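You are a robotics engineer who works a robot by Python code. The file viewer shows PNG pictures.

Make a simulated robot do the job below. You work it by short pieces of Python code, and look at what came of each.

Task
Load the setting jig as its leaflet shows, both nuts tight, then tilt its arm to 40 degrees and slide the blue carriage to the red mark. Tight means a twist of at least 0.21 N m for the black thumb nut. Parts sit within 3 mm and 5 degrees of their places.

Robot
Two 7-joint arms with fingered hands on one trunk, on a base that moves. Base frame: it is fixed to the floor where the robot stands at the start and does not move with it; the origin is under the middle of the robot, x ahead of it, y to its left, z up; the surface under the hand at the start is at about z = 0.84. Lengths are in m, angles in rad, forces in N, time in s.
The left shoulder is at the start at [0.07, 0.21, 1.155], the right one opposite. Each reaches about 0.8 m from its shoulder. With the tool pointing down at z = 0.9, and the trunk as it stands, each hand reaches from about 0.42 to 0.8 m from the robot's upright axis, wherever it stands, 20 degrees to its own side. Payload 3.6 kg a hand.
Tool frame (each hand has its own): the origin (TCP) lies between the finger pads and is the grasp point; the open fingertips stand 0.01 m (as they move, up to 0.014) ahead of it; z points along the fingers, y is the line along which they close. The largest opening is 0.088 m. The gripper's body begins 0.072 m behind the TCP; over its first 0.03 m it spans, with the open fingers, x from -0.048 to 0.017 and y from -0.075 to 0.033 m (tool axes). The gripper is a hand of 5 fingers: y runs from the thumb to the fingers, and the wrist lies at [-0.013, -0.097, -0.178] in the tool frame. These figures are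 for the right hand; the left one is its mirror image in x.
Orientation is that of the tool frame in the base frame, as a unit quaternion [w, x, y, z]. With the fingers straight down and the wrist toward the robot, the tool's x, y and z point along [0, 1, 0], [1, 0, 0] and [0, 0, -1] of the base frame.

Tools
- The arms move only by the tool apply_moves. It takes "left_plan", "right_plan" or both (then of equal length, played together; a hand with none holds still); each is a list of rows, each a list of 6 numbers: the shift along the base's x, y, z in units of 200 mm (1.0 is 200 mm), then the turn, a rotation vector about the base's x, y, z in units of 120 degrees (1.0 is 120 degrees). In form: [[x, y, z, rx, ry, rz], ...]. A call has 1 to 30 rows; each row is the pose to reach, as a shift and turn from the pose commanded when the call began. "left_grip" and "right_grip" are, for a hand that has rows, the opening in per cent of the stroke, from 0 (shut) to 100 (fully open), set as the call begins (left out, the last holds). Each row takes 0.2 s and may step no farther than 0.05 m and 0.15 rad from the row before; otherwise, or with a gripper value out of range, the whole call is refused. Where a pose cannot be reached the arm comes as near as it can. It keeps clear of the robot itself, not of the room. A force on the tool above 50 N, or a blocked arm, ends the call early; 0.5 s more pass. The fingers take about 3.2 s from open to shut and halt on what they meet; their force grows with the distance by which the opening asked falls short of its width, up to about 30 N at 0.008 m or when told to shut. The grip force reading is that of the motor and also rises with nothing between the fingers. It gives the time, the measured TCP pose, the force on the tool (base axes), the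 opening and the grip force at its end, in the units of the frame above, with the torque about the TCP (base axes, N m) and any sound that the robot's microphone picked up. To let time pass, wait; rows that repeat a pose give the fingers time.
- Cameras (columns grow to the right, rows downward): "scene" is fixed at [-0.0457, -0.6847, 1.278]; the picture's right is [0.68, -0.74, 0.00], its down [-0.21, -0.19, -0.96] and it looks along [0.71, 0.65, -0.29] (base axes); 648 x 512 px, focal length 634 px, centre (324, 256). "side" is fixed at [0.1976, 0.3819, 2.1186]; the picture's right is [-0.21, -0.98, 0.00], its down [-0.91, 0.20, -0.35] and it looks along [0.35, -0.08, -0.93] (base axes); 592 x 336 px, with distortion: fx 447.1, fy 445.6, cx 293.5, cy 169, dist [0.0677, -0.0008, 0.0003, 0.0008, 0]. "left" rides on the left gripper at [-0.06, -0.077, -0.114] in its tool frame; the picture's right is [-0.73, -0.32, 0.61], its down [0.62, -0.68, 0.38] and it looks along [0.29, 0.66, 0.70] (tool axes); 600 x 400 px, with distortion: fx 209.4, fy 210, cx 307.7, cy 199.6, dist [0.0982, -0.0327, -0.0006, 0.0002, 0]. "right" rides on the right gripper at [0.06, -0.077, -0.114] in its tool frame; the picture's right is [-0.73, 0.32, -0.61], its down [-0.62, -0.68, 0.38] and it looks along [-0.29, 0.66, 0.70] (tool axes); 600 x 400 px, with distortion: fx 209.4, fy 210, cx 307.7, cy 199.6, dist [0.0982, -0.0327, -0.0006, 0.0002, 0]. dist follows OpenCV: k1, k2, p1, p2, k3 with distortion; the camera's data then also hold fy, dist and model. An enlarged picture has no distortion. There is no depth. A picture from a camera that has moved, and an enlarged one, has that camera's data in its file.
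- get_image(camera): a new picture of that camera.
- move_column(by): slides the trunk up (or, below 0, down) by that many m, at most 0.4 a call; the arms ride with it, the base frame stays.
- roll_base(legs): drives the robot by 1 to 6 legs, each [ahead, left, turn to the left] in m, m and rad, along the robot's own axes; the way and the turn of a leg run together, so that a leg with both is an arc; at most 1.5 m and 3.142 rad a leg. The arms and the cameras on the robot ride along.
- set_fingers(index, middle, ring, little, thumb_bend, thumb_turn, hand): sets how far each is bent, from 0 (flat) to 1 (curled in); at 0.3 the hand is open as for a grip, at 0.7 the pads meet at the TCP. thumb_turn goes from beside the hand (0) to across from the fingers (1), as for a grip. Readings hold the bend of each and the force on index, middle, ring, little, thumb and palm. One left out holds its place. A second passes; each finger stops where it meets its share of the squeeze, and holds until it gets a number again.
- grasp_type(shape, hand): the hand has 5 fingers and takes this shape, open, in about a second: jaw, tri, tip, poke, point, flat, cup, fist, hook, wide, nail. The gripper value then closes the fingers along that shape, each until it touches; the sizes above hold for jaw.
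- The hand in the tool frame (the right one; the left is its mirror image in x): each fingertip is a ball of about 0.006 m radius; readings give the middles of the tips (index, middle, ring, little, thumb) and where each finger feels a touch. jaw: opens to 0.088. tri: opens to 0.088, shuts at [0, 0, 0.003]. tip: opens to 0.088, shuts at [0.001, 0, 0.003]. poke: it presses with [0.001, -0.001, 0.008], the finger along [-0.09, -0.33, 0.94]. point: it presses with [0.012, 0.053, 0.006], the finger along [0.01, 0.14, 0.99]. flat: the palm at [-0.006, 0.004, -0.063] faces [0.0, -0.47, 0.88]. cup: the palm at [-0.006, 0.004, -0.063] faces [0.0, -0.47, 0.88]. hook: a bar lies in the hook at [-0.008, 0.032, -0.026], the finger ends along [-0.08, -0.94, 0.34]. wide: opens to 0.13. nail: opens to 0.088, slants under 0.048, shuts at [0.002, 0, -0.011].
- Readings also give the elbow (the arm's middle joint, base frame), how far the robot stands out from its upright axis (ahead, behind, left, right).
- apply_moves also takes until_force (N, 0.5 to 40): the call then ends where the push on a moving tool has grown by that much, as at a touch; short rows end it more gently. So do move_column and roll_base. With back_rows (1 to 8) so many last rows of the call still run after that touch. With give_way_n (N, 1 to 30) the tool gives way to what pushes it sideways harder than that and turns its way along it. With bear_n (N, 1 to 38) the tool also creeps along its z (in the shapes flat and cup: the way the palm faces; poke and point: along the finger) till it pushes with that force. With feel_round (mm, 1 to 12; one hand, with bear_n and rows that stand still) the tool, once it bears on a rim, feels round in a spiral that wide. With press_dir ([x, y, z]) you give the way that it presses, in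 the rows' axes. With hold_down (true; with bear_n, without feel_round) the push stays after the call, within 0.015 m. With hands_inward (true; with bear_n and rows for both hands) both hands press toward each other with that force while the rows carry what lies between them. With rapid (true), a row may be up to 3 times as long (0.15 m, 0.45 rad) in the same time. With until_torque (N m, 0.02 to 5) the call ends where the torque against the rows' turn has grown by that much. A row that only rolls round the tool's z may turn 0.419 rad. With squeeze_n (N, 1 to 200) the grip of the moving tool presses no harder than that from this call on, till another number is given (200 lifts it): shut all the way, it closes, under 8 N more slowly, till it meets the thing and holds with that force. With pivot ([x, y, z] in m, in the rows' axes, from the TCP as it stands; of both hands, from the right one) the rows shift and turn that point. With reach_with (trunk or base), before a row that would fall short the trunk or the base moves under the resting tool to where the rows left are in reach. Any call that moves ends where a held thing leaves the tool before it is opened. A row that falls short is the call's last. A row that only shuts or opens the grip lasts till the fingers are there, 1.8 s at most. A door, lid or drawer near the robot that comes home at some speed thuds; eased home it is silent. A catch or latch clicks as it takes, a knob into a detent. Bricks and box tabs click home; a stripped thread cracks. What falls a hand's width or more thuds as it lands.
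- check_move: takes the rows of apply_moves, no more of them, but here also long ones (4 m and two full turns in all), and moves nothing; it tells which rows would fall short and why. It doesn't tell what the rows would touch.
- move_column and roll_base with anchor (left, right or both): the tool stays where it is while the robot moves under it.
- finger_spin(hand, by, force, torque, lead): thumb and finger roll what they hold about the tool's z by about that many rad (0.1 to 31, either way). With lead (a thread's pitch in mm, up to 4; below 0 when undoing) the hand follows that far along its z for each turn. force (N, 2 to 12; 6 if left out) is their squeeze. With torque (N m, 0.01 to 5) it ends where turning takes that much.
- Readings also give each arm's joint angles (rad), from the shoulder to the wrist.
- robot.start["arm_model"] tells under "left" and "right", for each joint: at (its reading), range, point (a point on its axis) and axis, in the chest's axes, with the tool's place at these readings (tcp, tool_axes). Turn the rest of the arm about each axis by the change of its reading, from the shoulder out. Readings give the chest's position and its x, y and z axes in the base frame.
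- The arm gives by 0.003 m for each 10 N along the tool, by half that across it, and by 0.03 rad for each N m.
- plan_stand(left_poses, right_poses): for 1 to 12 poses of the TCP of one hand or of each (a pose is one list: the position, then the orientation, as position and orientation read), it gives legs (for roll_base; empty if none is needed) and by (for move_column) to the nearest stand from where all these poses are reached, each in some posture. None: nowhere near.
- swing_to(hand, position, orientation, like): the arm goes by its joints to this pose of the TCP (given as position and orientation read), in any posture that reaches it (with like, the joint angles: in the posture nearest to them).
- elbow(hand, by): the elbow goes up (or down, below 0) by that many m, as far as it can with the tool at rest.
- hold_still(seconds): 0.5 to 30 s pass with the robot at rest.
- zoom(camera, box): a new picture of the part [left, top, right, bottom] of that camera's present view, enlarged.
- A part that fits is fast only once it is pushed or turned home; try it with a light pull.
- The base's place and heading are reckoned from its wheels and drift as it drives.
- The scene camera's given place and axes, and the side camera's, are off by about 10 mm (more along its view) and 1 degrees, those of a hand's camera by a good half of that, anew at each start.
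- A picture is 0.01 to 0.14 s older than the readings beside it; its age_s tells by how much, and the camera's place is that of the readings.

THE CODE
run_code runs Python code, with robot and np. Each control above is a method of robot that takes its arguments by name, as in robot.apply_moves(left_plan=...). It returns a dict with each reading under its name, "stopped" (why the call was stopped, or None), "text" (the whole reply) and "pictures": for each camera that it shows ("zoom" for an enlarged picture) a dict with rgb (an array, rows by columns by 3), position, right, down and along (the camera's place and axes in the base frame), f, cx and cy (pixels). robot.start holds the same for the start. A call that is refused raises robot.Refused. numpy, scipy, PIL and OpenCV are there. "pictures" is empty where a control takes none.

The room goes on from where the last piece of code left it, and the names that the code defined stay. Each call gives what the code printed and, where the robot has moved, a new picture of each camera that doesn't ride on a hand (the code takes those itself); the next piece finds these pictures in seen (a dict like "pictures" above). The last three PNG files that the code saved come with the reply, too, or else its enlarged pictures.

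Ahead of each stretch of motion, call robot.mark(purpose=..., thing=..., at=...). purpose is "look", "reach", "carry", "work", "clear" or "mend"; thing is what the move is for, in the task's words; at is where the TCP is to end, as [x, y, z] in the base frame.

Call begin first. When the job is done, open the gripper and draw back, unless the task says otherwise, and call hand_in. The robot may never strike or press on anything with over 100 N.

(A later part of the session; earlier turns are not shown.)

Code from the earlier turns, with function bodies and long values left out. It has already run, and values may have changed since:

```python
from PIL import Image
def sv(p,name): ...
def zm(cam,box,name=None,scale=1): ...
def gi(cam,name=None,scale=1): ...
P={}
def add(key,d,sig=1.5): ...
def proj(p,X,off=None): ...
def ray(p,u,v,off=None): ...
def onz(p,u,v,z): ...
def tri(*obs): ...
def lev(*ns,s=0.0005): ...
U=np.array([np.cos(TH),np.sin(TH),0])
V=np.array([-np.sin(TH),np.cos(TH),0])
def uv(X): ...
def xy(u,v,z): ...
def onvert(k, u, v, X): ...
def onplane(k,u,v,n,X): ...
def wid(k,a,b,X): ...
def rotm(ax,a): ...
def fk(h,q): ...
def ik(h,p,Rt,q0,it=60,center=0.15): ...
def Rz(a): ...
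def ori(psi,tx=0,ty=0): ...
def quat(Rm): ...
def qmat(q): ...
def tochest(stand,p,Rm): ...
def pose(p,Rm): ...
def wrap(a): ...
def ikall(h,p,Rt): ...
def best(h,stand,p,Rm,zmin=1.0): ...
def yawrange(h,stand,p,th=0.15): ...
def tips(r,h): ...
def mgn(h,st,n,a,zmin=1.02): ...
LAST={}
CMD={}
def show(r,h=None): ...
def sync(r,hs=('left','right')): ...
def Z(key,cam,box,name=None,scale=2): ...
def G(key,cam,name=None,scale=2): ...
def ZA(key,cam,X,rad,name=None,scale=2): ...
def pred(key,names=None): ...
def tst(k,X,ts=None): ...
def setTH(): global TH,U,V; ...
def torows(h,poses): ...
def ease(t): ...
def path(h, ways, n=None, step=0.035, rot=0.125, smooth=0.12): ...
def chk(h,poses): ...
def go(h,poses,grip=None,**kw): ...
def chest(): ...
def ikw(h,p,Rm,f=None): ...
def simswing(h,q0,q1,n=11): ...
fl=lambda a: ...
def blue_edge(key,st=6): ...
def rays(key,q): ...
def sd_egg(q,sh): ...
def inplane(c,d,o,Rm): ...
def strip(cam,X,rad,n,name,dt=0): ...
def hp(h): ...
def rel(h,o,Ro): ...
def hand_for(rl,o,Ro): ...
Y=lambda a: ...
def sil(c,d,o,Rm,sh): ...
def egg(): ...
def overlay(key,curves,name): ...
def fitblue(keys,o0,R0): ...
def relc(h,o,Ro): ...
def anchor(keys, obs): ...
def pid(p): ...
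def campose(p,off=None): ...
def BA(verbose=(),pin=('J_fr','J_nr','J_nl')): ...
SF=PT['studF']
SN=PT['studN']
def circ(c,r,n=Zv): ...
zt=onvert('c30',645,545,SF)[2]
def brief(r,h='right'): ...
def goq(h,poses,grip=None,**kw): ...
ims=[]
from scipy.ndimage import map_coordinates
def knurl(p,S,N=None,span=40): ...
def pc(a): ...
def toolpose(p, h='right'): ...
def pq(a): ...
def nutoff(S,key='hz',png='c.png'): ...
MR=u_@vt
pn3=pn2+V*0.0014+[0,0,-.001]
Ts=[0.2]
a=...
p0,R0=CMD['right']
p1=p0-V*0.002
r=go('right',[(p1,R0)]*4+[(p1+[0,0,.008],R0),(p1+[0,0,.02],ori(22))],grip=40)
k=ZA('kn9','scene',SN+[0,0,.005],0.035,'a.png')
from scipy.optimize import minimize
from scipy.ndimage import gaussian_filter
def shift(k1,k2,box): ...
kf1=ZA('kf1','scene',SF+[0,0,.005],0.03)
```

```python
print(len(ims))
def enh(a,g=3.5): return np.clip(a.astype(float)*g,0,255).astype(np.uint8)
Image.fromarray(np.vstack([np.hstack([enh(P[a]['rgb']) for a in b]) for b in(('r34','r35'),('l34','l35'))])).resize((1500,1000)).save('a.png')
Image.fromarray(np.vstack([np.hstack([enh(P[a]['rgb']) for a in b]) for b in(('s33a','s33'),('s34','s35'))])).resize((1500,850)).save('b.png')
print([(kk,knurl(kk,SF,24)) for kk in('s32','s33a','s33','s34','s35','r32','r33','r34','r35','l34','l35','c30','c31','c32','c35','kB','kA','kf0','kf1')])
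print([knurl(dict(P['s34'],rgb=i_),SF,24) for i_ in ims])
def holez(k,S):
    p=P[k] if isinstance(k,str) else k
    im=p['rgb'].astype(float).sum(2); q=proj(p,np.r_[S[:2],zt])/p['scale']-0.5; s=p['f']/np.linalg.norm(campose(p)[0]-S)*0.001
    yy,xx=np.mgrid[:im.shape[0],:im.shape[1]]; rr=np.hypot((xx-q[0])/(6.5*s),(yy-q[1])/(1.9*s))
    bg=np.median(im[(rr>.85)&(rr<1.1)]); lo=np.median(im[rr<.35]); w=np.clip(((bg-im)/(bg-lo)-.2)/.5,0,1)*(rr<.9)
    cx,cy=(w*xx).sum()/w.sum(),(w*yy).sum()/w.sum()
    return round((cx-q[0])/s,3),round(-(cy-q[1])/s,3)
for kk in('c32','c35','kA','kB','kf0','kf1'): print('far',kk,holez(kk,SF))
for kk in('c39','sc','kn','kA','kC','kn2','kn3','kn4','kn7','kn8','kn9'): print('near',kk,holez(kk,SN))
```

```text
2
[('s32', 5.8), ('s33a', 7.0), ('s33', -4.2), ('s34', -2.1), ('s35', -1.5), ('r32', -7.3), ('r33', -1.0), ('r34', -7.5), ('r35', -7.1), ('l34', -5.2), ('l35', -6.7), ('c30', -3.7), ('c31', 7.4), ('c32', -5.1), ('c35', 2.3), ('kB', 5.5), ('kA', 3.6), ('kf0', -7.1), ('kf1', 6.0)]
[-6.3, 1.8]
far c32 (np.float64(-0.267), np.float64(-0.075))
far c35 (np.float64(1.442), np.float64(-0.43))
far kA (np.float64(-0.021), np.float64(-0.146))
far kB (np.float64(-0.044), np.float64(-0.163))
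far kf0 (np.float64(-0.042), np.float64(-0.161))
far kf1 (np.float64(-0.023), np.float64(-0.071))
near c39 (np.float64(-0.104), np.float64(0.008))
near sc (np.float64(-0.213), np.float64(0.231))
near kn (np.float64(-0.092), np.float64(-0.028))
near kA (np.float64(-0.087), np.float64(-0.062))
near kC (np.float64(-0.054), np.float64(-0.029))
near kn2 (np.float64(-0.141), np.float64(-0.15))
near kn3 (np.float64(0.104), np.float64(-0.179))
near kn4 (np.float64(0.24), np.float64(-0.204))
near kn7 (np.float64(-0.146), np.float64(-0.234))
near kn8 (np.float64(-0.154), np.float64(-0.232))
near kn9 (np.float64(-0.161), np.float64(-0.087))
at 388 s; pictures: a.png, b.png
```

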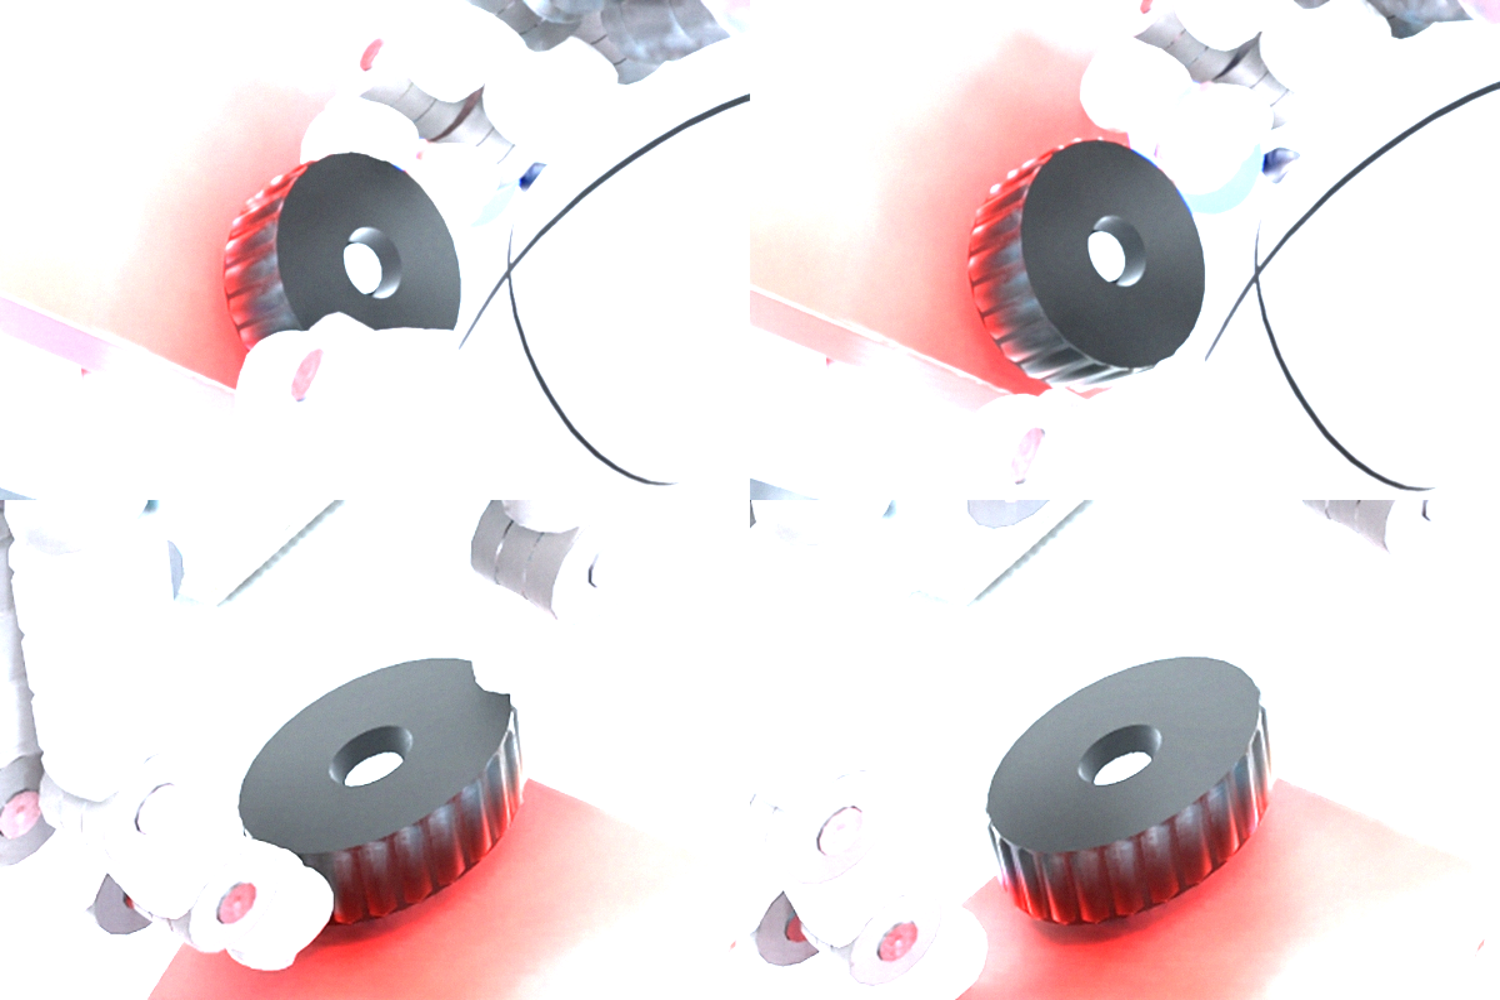

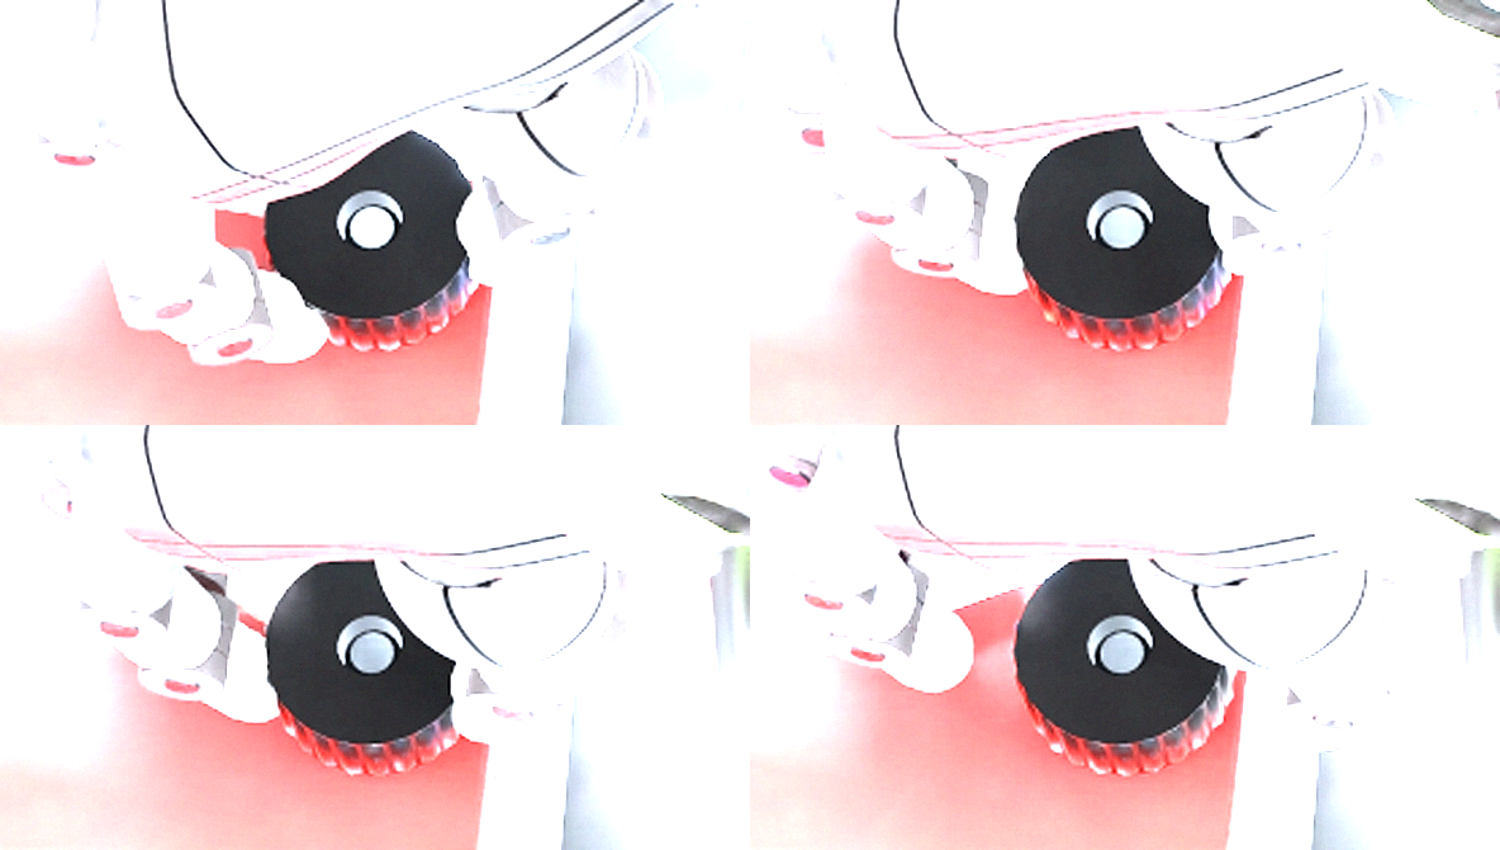

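```python
def shift2(k1,k2,box,ch=None):
    f_=lambda k: gaussian_filter(P[k]['rgb'].astype(float).sum(2) if ch is None else P[k]['rgb'].astype(float)[...,ch],1)
    a=f_(k1); b=f_(k2)
    x0,y0,x1,y1=[int(v/2) for v in box]; yy,xx=np.mgrid[y0:y1,x0:x1]; A=a[y0:y1,x0:x1]; A=(A-A.mean())/A.std()
    from scipy.ndimage import spline_filter
    bs=spline_filter(b)
    def f(d):
        B=map_coordinates(bs,[yy+d[1],xx+d[0]],order=3,prefilter=False,mode='nearest'); return -((B-B.mean())/B.std()*A).mean()
    s=minimize(f,[0.1,0.1],method='Nelder-Mead',options=dict(initial_simplex=[[0,0],[.7,0],[0,.7]],xatol=.01))
    return (s.x/(P[k1]['f']/1.27/1000)).round(3)
for kk in ['kn','kn1','kn2','kn3','kn4','kn5','kn6','kn7','kn8','kn9']:
    print(kk,'farnut top',shift2('kn1',kk,(1240,410,1292,480)),'farnut bottom',shift2('kn1',kk,(1245,590,1292,650),0),'cknob',shift2('kn1',kk,(10,270,90,330)),'pin',shift2('kn1',kk,(280,950,400,1016)),'plate corner',shift2('kn1',kk,(6,520,120,600),0))
Image.fromarray(np.hstack([P['kf0']['rgb'],P['kf1']['rgb']]).astype(np.uint8)).resize((1944,768)).save('a.png')
print(P['kf0']['cx'],P['kf0']['cy'],P['kf1']['cx'],P['kf1']['cy'])
```

```text
kn farnut top [-0.058 -0.023] farnut bottom [-0.068 -0.076] cknob [-0.006  0.001] pin [0.    0.005] plate corner [ 1.302 -0.316]
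kn1 farnut top [0. 0.] farnut bottom [0. 0.] cknob [0. 0.] pin [0. 0.] plate corner [0. 0.]
kn2 farnut top [0.007 0.064] farnut bottom [0.051 0.106] cknob [0.008 0.003] pin [-0.001  0.001] plate corner [-0.266  0.091]
kn3 farnut top [0.009 0.069] farnut bottom [0.054 0.106] cknob [-0.004  0.002] pin [0.    0.003] plate corner [-0.266  0.095]
kn4 farnut top [0.01 0.07] farnut bottom [0.056 0.103] cknob [-0.008  0.003] pin [-0.     0.006] plate corner [-0.264  0.097]
kn5 farnut top [-0.006 -0.053] farnut bottom [ 0.015 -0.023] cknob [0.007 0.003] pin [-0.001  0.001] plate corner [-0.29   0.049]
kn6 farnut top [0.006 0.071] farnut bottom [0.05  0.103] cknob [0.005 0.002] pin [-0.001  0.001] plate corner [-0.26   0.091]
kn7 farnut top [0.009 0.072] farnut bottom [0.077 0.099] cknob [-0.007  0.001] pin [0.    0.005] plate corner [-0.253  0.101]
kn8 farnut top [0.006 0.071] farnut bottom [0.074 0.092] cknob [-0.009  0.002] pin [0.001 0.006] plate corner [-0.258  0.101]
kn9 farnut top [ 0.023 -0.028] farnut bottom [ 0.056 -0.012] cknob [0. 0.] pin [0.001 0.007] plate corner [-0.264  0.048]
3004.0 640.0 3004.0 640.0
at 388 s; pictures: a.png
```

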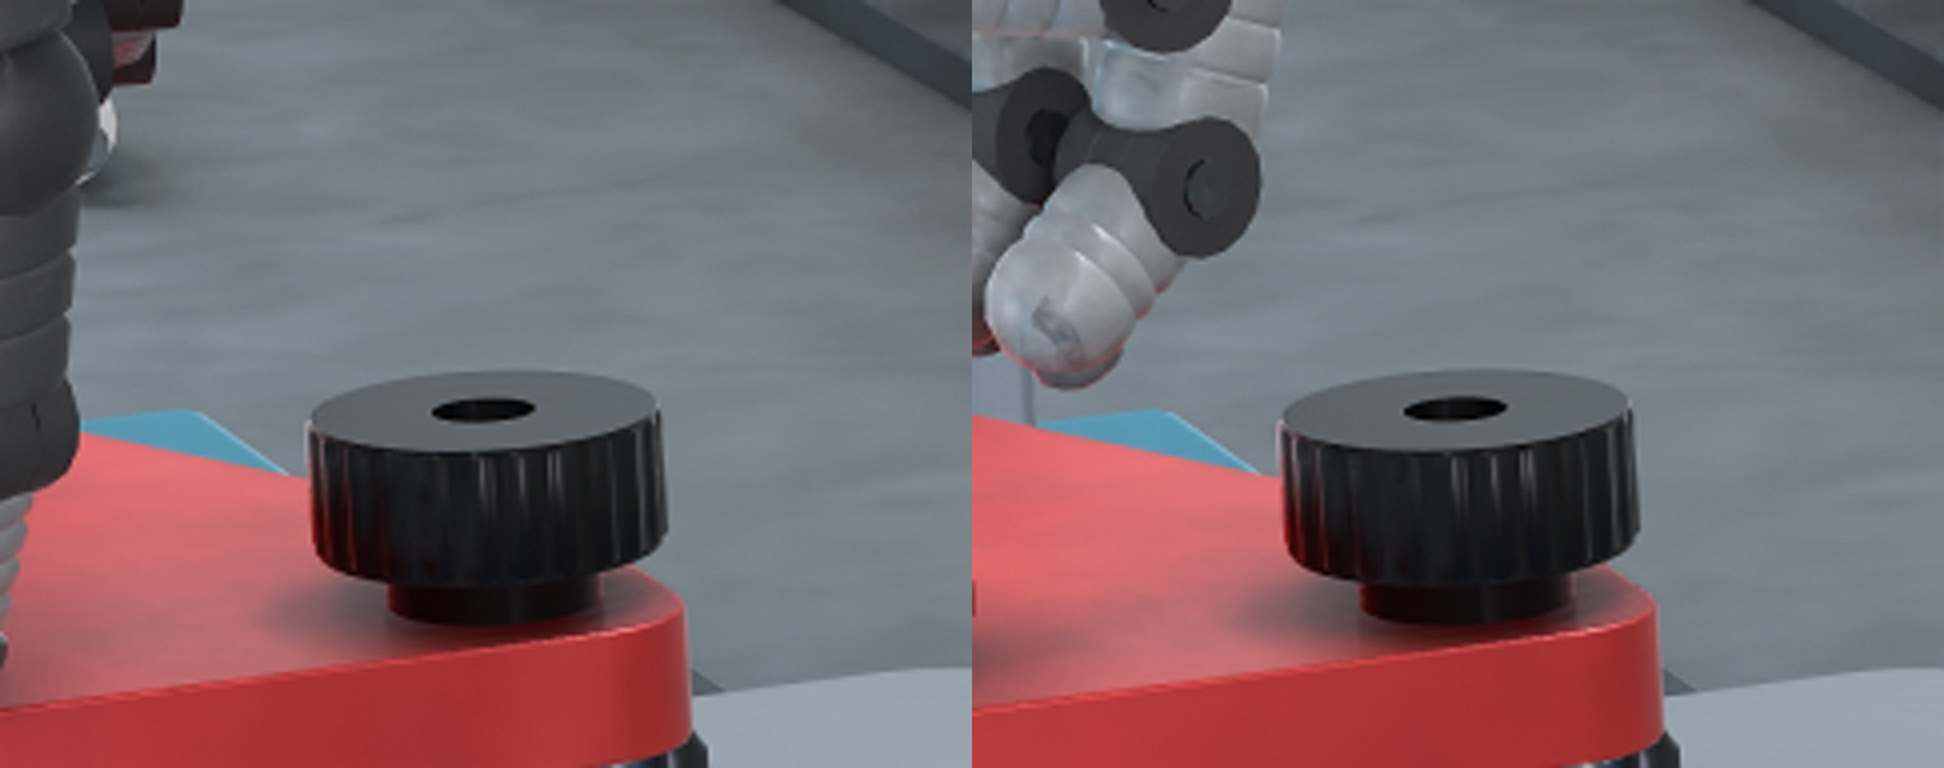

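```python
def unwrap(k,S,span=80):
    p=P[k]; c=campose(p)[0]; a0=np.arctan2(c[1]-S[1],c[0]-S[0]); a=a0+np.radians(np.linspace(-span,span,span*16+1))
    rows=[]
    for dz in np.linspace(-.001,.0135,70):
        q=proj(p,np.c_[S[0]+.0145*np.cos(a),S[1]+.0145*np.sin(a),np.full(len(a),zt-dz)])/p['scale']-0.5
        rows.append(np.stack([map_coordinates(p['rgb'][...,ch].astype(float),[q[:,1],q[:,0]],order=1) for ch in range(3)],-1))
    im=np.array(rows); return (255*np.clip(im/130,0,1)**0.7).astype(np.uint8)
from PIL import ImageDraw
ks=['kn','kn1','kn2','kn3','kn4','kn5','kn6','kn7','kn8','kn9']
im=Image.fromarray(np.vstack([unwrap(k,SN) for k in ks]+[unwrap(k,SF) for k in('c32','c35','kB','kf0','kf1')])); d=ImageDraw.Draw(im)
for i,k in enumerate(ks+['c32','c35','kB','kf0','kf1']): d.text((3,70*i+3),k,fill=(255,255,0))
for x in range(40,1281,120):
    for i in range(16): d.line([(x,70*i-4),(x,70*i+4)],fill=(0,255,0))
im.save('a.png')
```

```text
at 388 s; pictures: a.png
```

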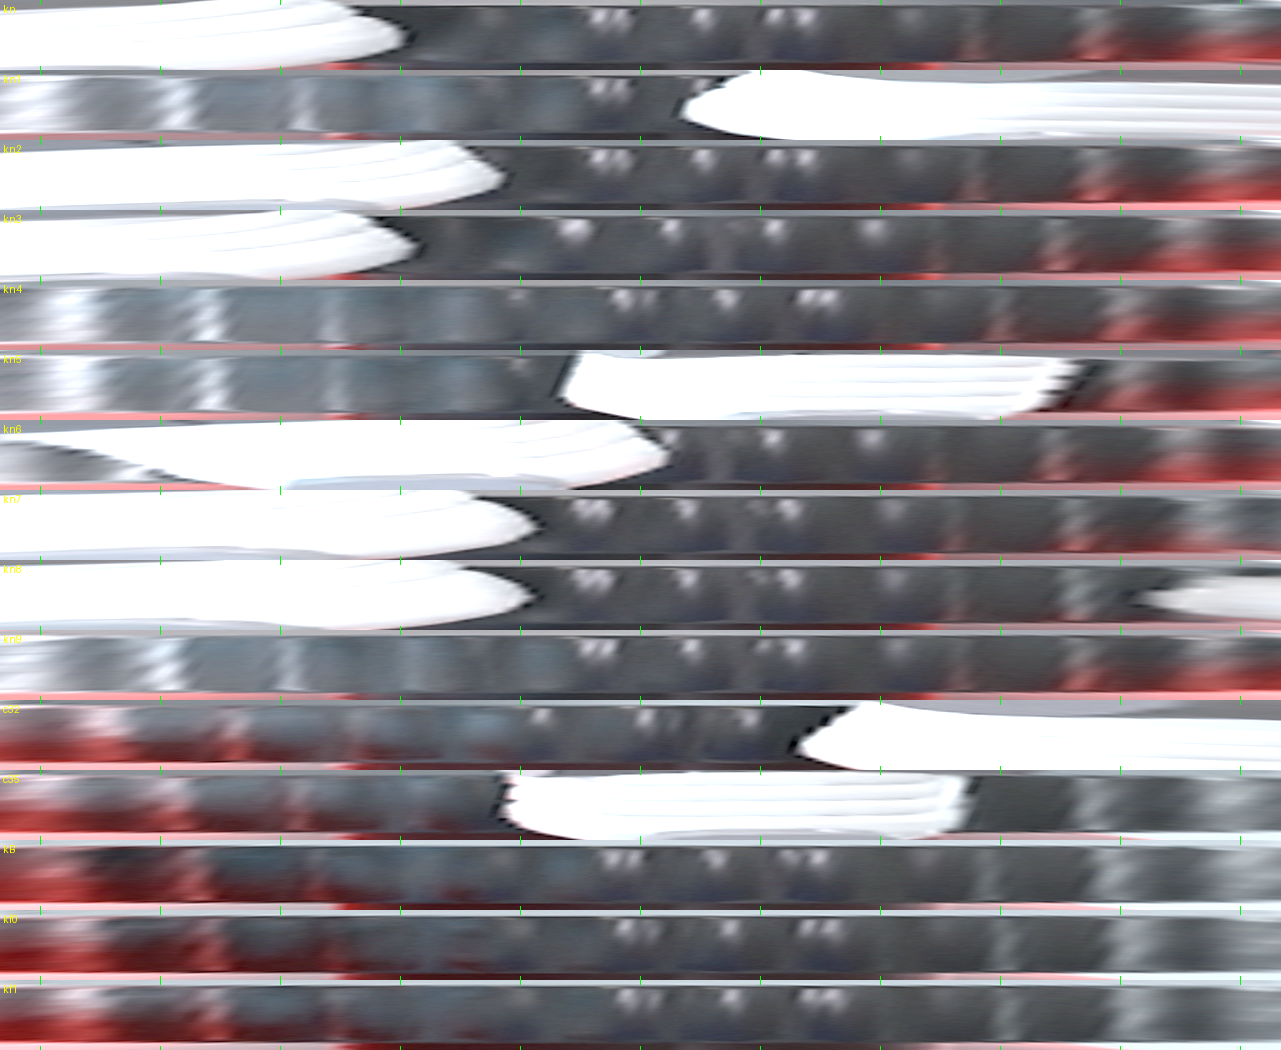

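```python
pf=np.r_[SF[:2],0.9607]-U*0.0002+V*0.0012
robot.mark(purpose='reach',thing='black thumb nut (far)',at=fl(pf))
p0,R0=CMD['right']
pl=path('right',[(p0+[0,0,.004]+U*.01,ori(32)),(pf+[0,0,.022],ori(85))],n=11,step=.01)+[(pf+[0,0,d],ori(85)) for d in(.014,.006,.001,0)]
t=robot.check_move(right_plan=torows('right',pl))['text']; print(t)
if 'every row' in t:
    r=go('right',pl)
    print(nutoff(SF)); ZA('kf2','scene',SF+[0,0,.005],0.03,'a.png'); ZA('kn10','scene',SN+[0,0,.005],0.035)
```

```text
every row is in reach
right fingertips at the last pose, as now bent (base frame): [[0.659, 0.448, 0.958], [0.672, 0.443, 0.958], [0.675, 0.411, 1.009], [0.684, 0.407, 1.014], [0.65, 0.4, 0.958]]
t 391.6 stopped: None
right uvz [0.5215 0.5816 0.9608] psi 84.7 z [-0.0042  0.0016 -1.    ] F [-0.3 -0.6 -0.1] T [ 0.04  0.03 -0.01] gap 0.0356 gf 0.2 [0.0, 0.1, 0.1, 0.0, 0.0, 0.0]
  q [1.536, 0.096, -1.587, 1.314, 1.47, -0.899, 0.122]
  | right joints allow a turn about the tool's z of: [1.571, -0.873]
  err mm [-0.8 -2.3  0.1]
[598.518  401.5002]
at 392 s; pictures: scene, side, c.png, a.png
```

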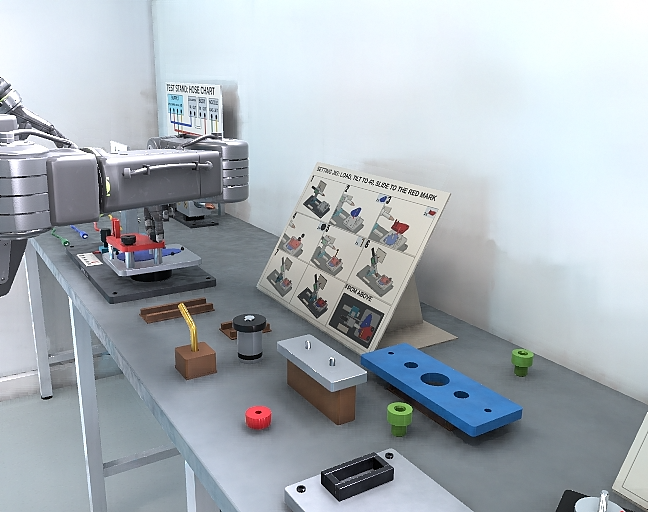

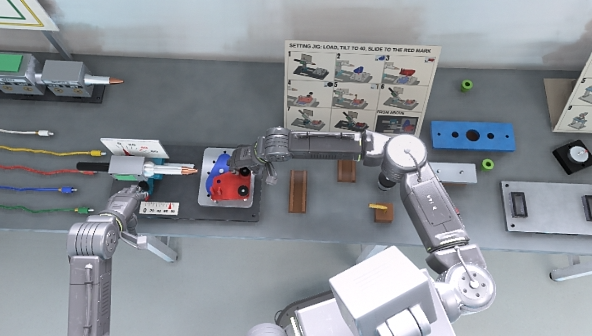

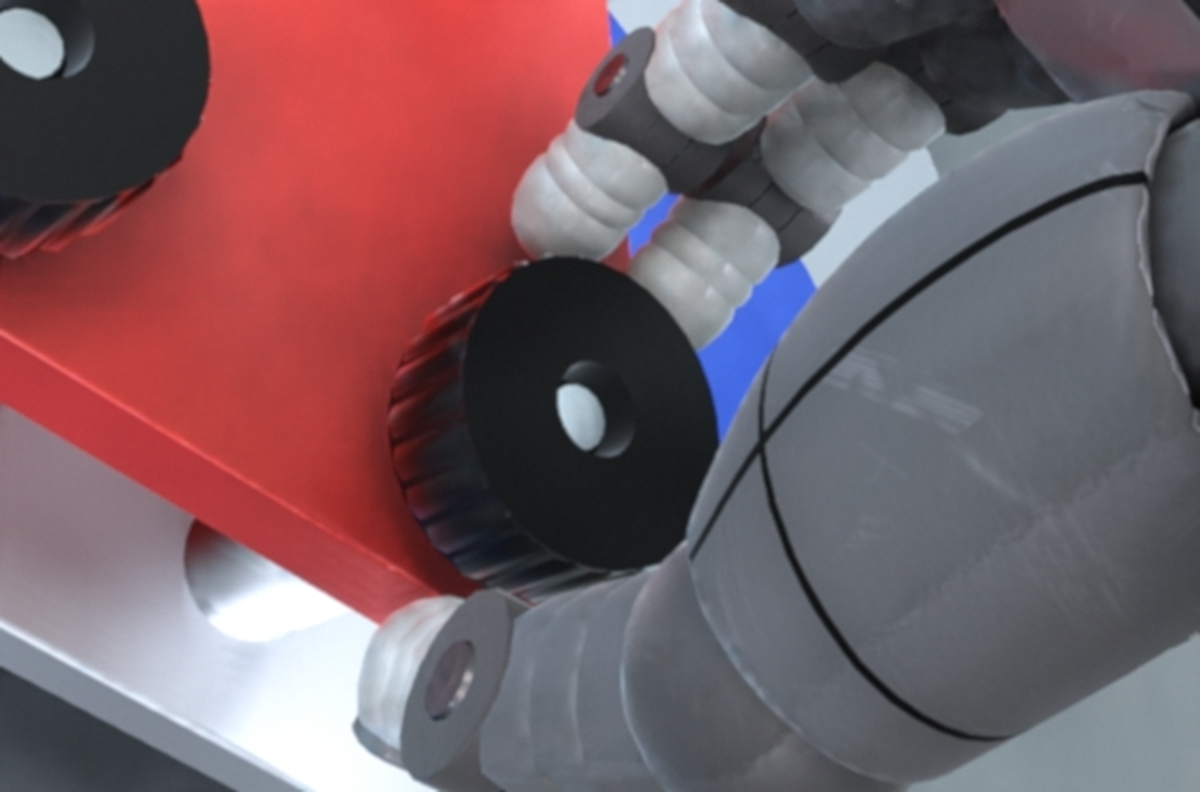

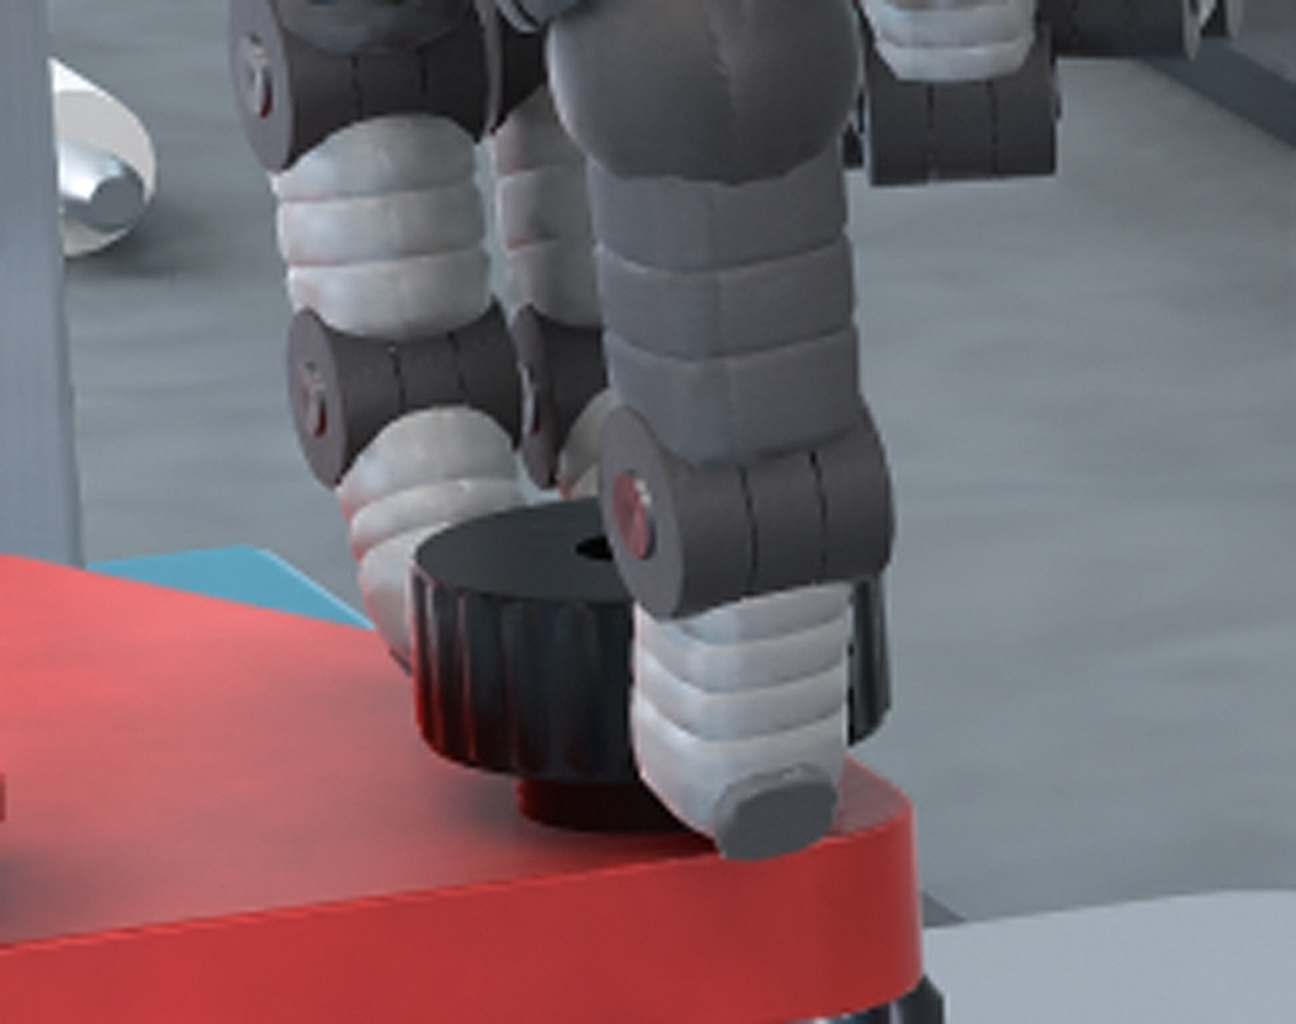

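```python
def intool(key,u,v,z):
    k=P[key]; X=onz(key,u,v,z); o=[]
    for Rt in (k['_R']@MR.T,qmat(LAST['right_orientation']),CMD['right'][1]):
        t=np.array(k['position'])-Rt@[.06,-.077,-.114]; o.append(Rt.T@(X-t))
    return np.mean(o,0)
e=intool('hz',597,409,zt); print((e*1000).round(1))
pf2=pf+ori(85)@np.array([e[0],e[1]-.0008,0])-[0,0,.0003]
robot.mark(purpose='work',thing='black thumb nut (far)',at=fl(pf2))
r=goq('right',[(pf2,ori(85))]*12,grip=0,squeeze_n=28)
keys=['kf1','kf2']
def snap(S,pre):
    k=pre+str(len(keys)); ZA(k,'scene',S+[0,0,.005],0.03); keys.append(k)
snap(SF,'ff'); a=85
while a>67:
    a-=3
    r=goq('right',[(pf2,ori(a))]); snap(SF,'ff')
    th=r['right_touch'][4]
    if r['right_wrist_torque'][2]>=0.28 or r['stopped'] or th is None or abs(th[0])>.0045: break
print(r['right_fingertips'],uv(np.array(r['right_position'])))
def sheet(keys,S,png='a.png'):
    im=Image.fromarray(np.vstack([unwrap(k,S) for k in keys])); d=ImageDraw.Draw(im)
    for i,k in enumerate(keys): d.text((3,70*i+3),k,fill=(255,255,0))
    for x in range(40,1281,120):
        for i in range(len(keys)+1): d.line([(x,70*i-4),(x,70*i+4)],fill=(0,255,0))
    im.save(png)
sheet(keys,SF)
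```

```text
[-0.5  1.3 -4.7]
t 395.0 psi 84.8 F [-2.2 -1.3 -0.2] T [0.03, -0.03, 0.1] [14.5, 11.1, 0.1, 0.1, 26.6, 0.1] [[5.6, 15.1, 2.3], [-7.7, 14.1, 2.4], None, None, [-0.6, -12.5, 2.1]]  []
t 395.8 psi 81.9 F [-0.2 -1.7 -0.2] T [-0.01, -0.02, -0.07] [13.3, 17.9, 0.0, 0.1, 28.5, 0.0] [[7.2, 14.0, 2.9], [-4.3, 14.3, 3.0], None, None, [-0.6, -12.4, 2.2]]  []
t 396.5 psi 78.7 F [ 0.5 -2.8  0.3] T [0.03, -0.02, 0.01] [12.6, 12.5, 0.0, 0.0, 26.3, 0.0] [[7.7, 13.1, 3.4], [-5.8, 13.7, 4.1], None, None, [-1.4, -13.2, 2.0]]  []
t 397.3 psi 76.1 F [-1.7 -1.8  0.4] T [0.03, 0.0, 0.11] [13.5, 12.3, 0.0, 0.1, 26.9, 0.0] [[7.0, 13.6, 3.3], [-7.1, 13.7, 3.1], None, None, [-1.7, -12.9, 1.6]]  []
t 398.0 psi 73.3 F [-0.4 -2.1 -0.7] T [0.02, 0.01, 0.13] [17.2, 10.8, 0.1, 0.0, 26.8, 0.1] [[8.3, 14.4, 2.5], [-9.1, 12.8, 1.2], None, None, [-1.1, -11.6, 2.2]]  []
t 398.8 psi 70.3 F [-1.6 -2.5 -0.1] T [0.01, 0.02, 0.22] [20.5, 12.6, 0.0, 0.1, 27.9, 0.0] [[6.2, 14.6, 3.7], [-9.0, 13.1, 2.1], None, None, [-1.3, -11.7, 2.1]]  []
t 399.6 psi 67.2 F [-1.3 -2.1 -0.4] T [0.05, 0.02, 0.26] [21.1, 13.3, 0.0, 0.0, 27.9, 0.0] [[5.8, 14.3, 3.3], [-8.4, 12.9, 2.1], None, None, [-1.1, -12.6, 2.1]]  []
[[0.0083, 0.017, 0.0034], [-0.0121, 0.0153, 0.0017], [-0.0212, -0.0042, -0.055], [-0.0305, -0.0049, -0.0593], [-0.0025, -0.0153, 0.0022]] [0.5234 0.5819 0.9613]
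at 400 s; pictures: scene, side, a.png
```

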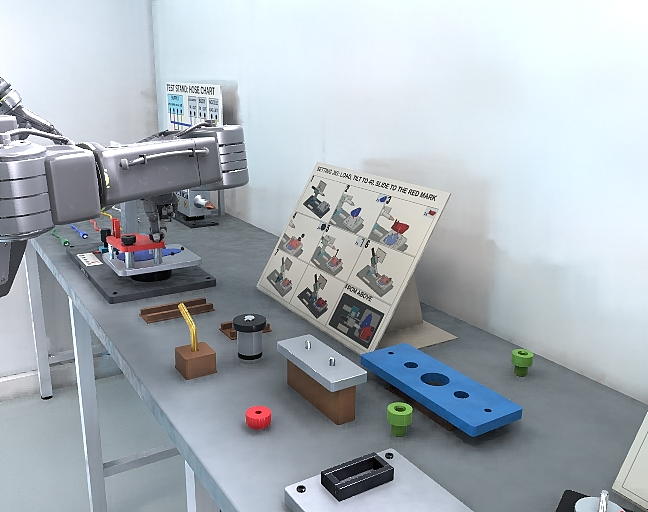

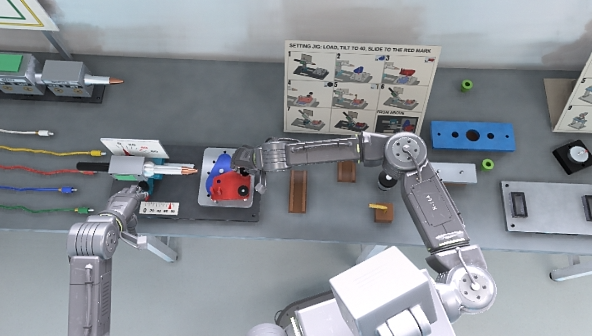

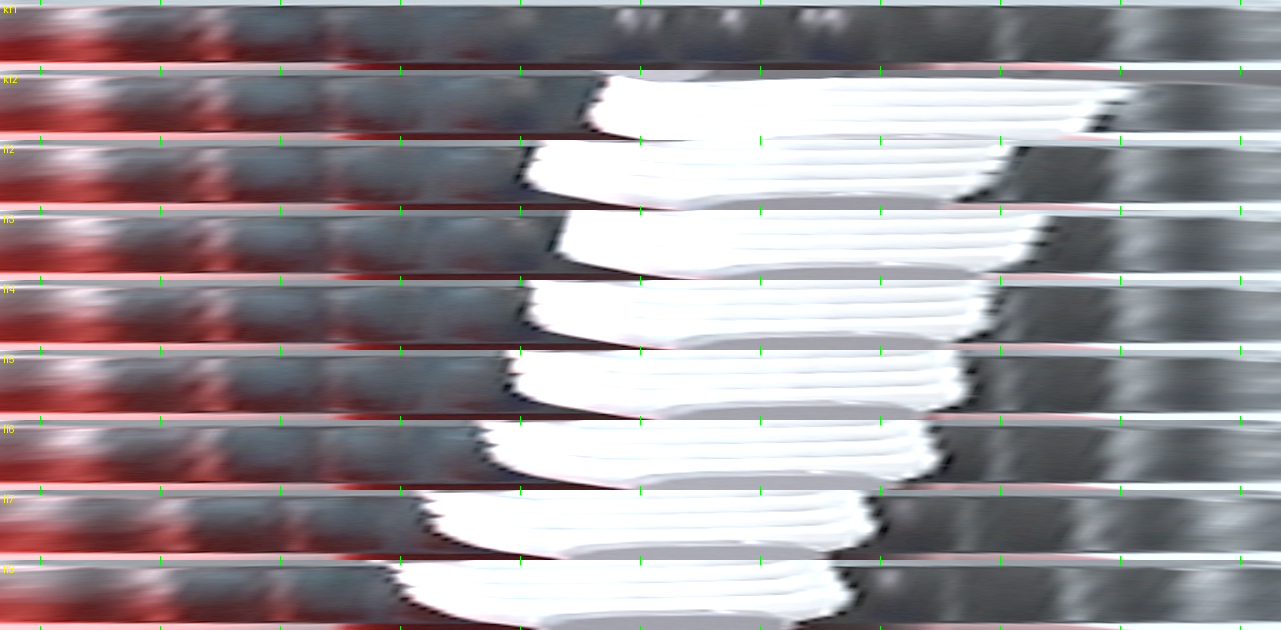

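```python
keys=keys[-2:]; n_=0
def snap(S,pre):
    global n_
    n_+=1; k=pre+str(n_); ZA(k,'scene',S+[0,0,.005],0.03); keys.append(k)
while a>52:
    a-=3
    r=goq('right',[(pf2,ori(a))]); snap(SF,'fg')
    th=r['right_touch'][4]
    if r['right_wrist_torque'][2]>=0.32 or r['stopped'] or th is None or abs(th[0])>.0045: break
print(r['right_fingertips'],uv(np.array(r['right_position'])))
sheet(keys,SF)
```

```text
t 400.5 psi 63.5 F [ 9.9 -6.8 -0.2] T [-0.04, 0.0, -0.06] [16.9, 13.9, 0.0, 0.0, 25.8, 0.1] [[3.8, 15.3, 2.8], [-4.1, 10.3, 3.8], None, None, [2.6, -12.1, 2.4]]  []
t 401.2 psi 60.5 F [ 7.6 -8.  -0.4] T [-0.05, -0.03, -0.09] [14.9, 13.2, 0.0, 0.1, 26.3, 0.0] [[7.9, 15.3, 3.1], [-5.3, 11.0, 2.9], None, None, [-0.2, -11.8, 1.8]]  []
t 402.0 psi 57.4 F [ 5.3 -7.5  0.5] T [0.01, 0.01, -0.09] [13.3, 15.2, 0.0, 0.0, 26.7, 0.1] [[14.2, 12.4, 1.8], [-4.5, 12.1, 2.1], None, None, [-0.7, -11.9, 1.7]]  []
t 402.7 psi 54.7 F [ 6.1 -7.2  0.5] T [0.01, 0.0, -0.04] [17.5, 11.6, 0.0, 0.1, 27.9, 0.1] [[12.1, 12.9, 2.0], [-5.7, 11.2, 2.8], None, None, [-0.4, -12.2, 2.3]]  []
t 403.5 psi 52.0 F [ 6.5 -7.6 -0.1] T [-0.05, -0.01, 0.2] [18.4, 8.7, 0.1, 0.0, 28.1, 0.0] [[2.1, 14.6, 2.0], [-5.1, 11.2, 3.2], None, None, [-0.1, -13.3, 1.9]]  []
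[[0.0021, 0.0174, 0.0036], [-0.0073, 0.0129, 0.002], [-0.0212, -0.0042, -0.055], [-0.0305, -0.0049, -0.0593], [-0.0008, -0.0164, 0.0022]] [0.5272 0.5799 0.9601]
at 404 s; pictures: scene, side, a.png
```

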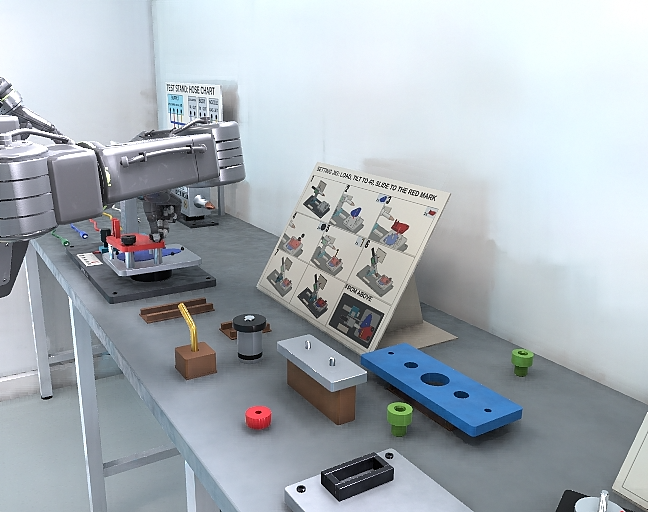

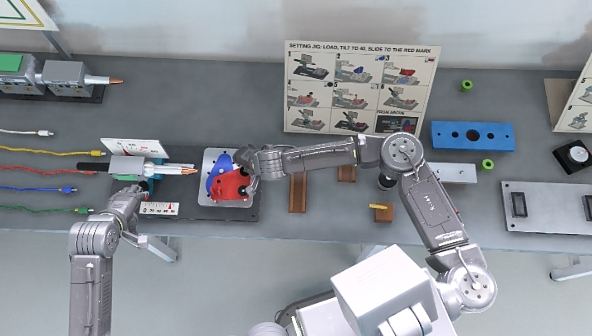

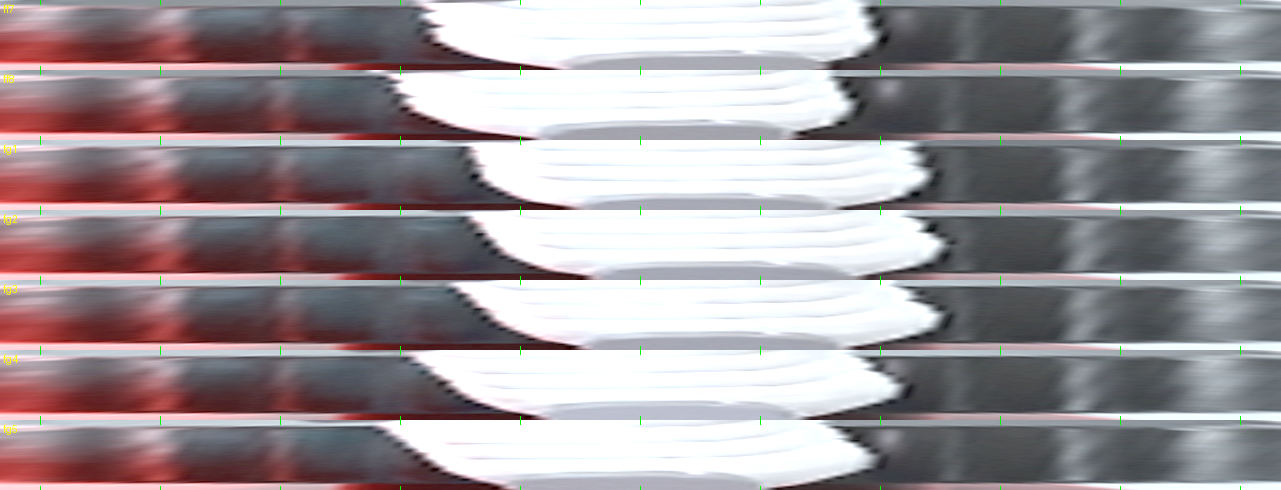

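```python
keys=keys[-1:]; ok=False
for i in range(3):
    a-=3
    r=goq('right',[(pf2+ori(a)[:,0]*0.001,ori(a))]); snap(SF,'fg')
    th=r['right_touch'][4]
    if r['right_wrist_torque'][2]>=0.25: ok=True; break
    if r['stopped'] or th is None or abs(th[0])>.0045: break
if ok:
    robot.mark(purpose='clear',thing='black thumb nut (far)',at=fl(pf2+[0,0,.02]))
    r=goq('right',[(pf2,ori(a-1))]*4+[(pf2+[0,0,.008],ori(a-1)),(pf2+[0,0,.02],ori(a+3))],grip=40); snap(SF,'fg')
print(r['right_fingertips'],uv(np.array(r['right_position'])))
sheet(keys,SF)
ZA('kn11','scene',SN+[0,0,.005],0.035); sheet(['kn8','kn9','kn10','kn11'],SN,'b.png')
print([holez(k,SN) for k in('kn9','kn10','kn11')],holez(keys[-1],SF))
```

```text
t 404.3 psi 48.7 F [ 8.9 -9.2 -0.1] T [0.02, -0.06, 0.13] [16.2, 8.5, 0.0, 0.0, 27.9, 0.0] [[5.4, 14.1, 3.5], [-3.4, 11.0, 3.7], None, None, [-0.3, -13.6, 2.3]]  []
t 404.9 psi 45.8 F [ 9.2 -9.9  0.5] T [-0.05, -0.03, 0.16] [15.8, 9.2, 0.1, 0.0, 28.3, 0.1] [[4.6, 13.4, 3.7], [-3.8, 10.9, 1.9], None, None, [-1.1, -12.9, 1.8]]  []
t 405.6 psi 43.0 F [  9.2 -10.4   1. ] T [0.04, -0.02, 0.18] [15.9, 8.8, 0.0, 0.0, 28.7, 0.0] [[4.8, 14.1, 2.5], [-3.7, 11.3, 3.3], None, None, [-0.8, -12.8, 1.9]]  []
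[[0.0047, 0.0169, 0.0025], [-0.0077, 0.0136, 0.0021], [-0.0212, -0.0042, -0.055], [-0.0305, -0.0049, -0.0593], [-0.003, -0.0145, 0.0024]] [0.5264 0.5797 0.9606]
[(np.float64(-0.161), np.float64(-0.087)), (np.float64(-0.158), np.float64(-0.087)), (np.float64(-0.159), np.float64(-0.232))] (np.float64(-1.361), np.float64(0.127))
at 406 s; pictures: scene, side, a.png, b.png
```

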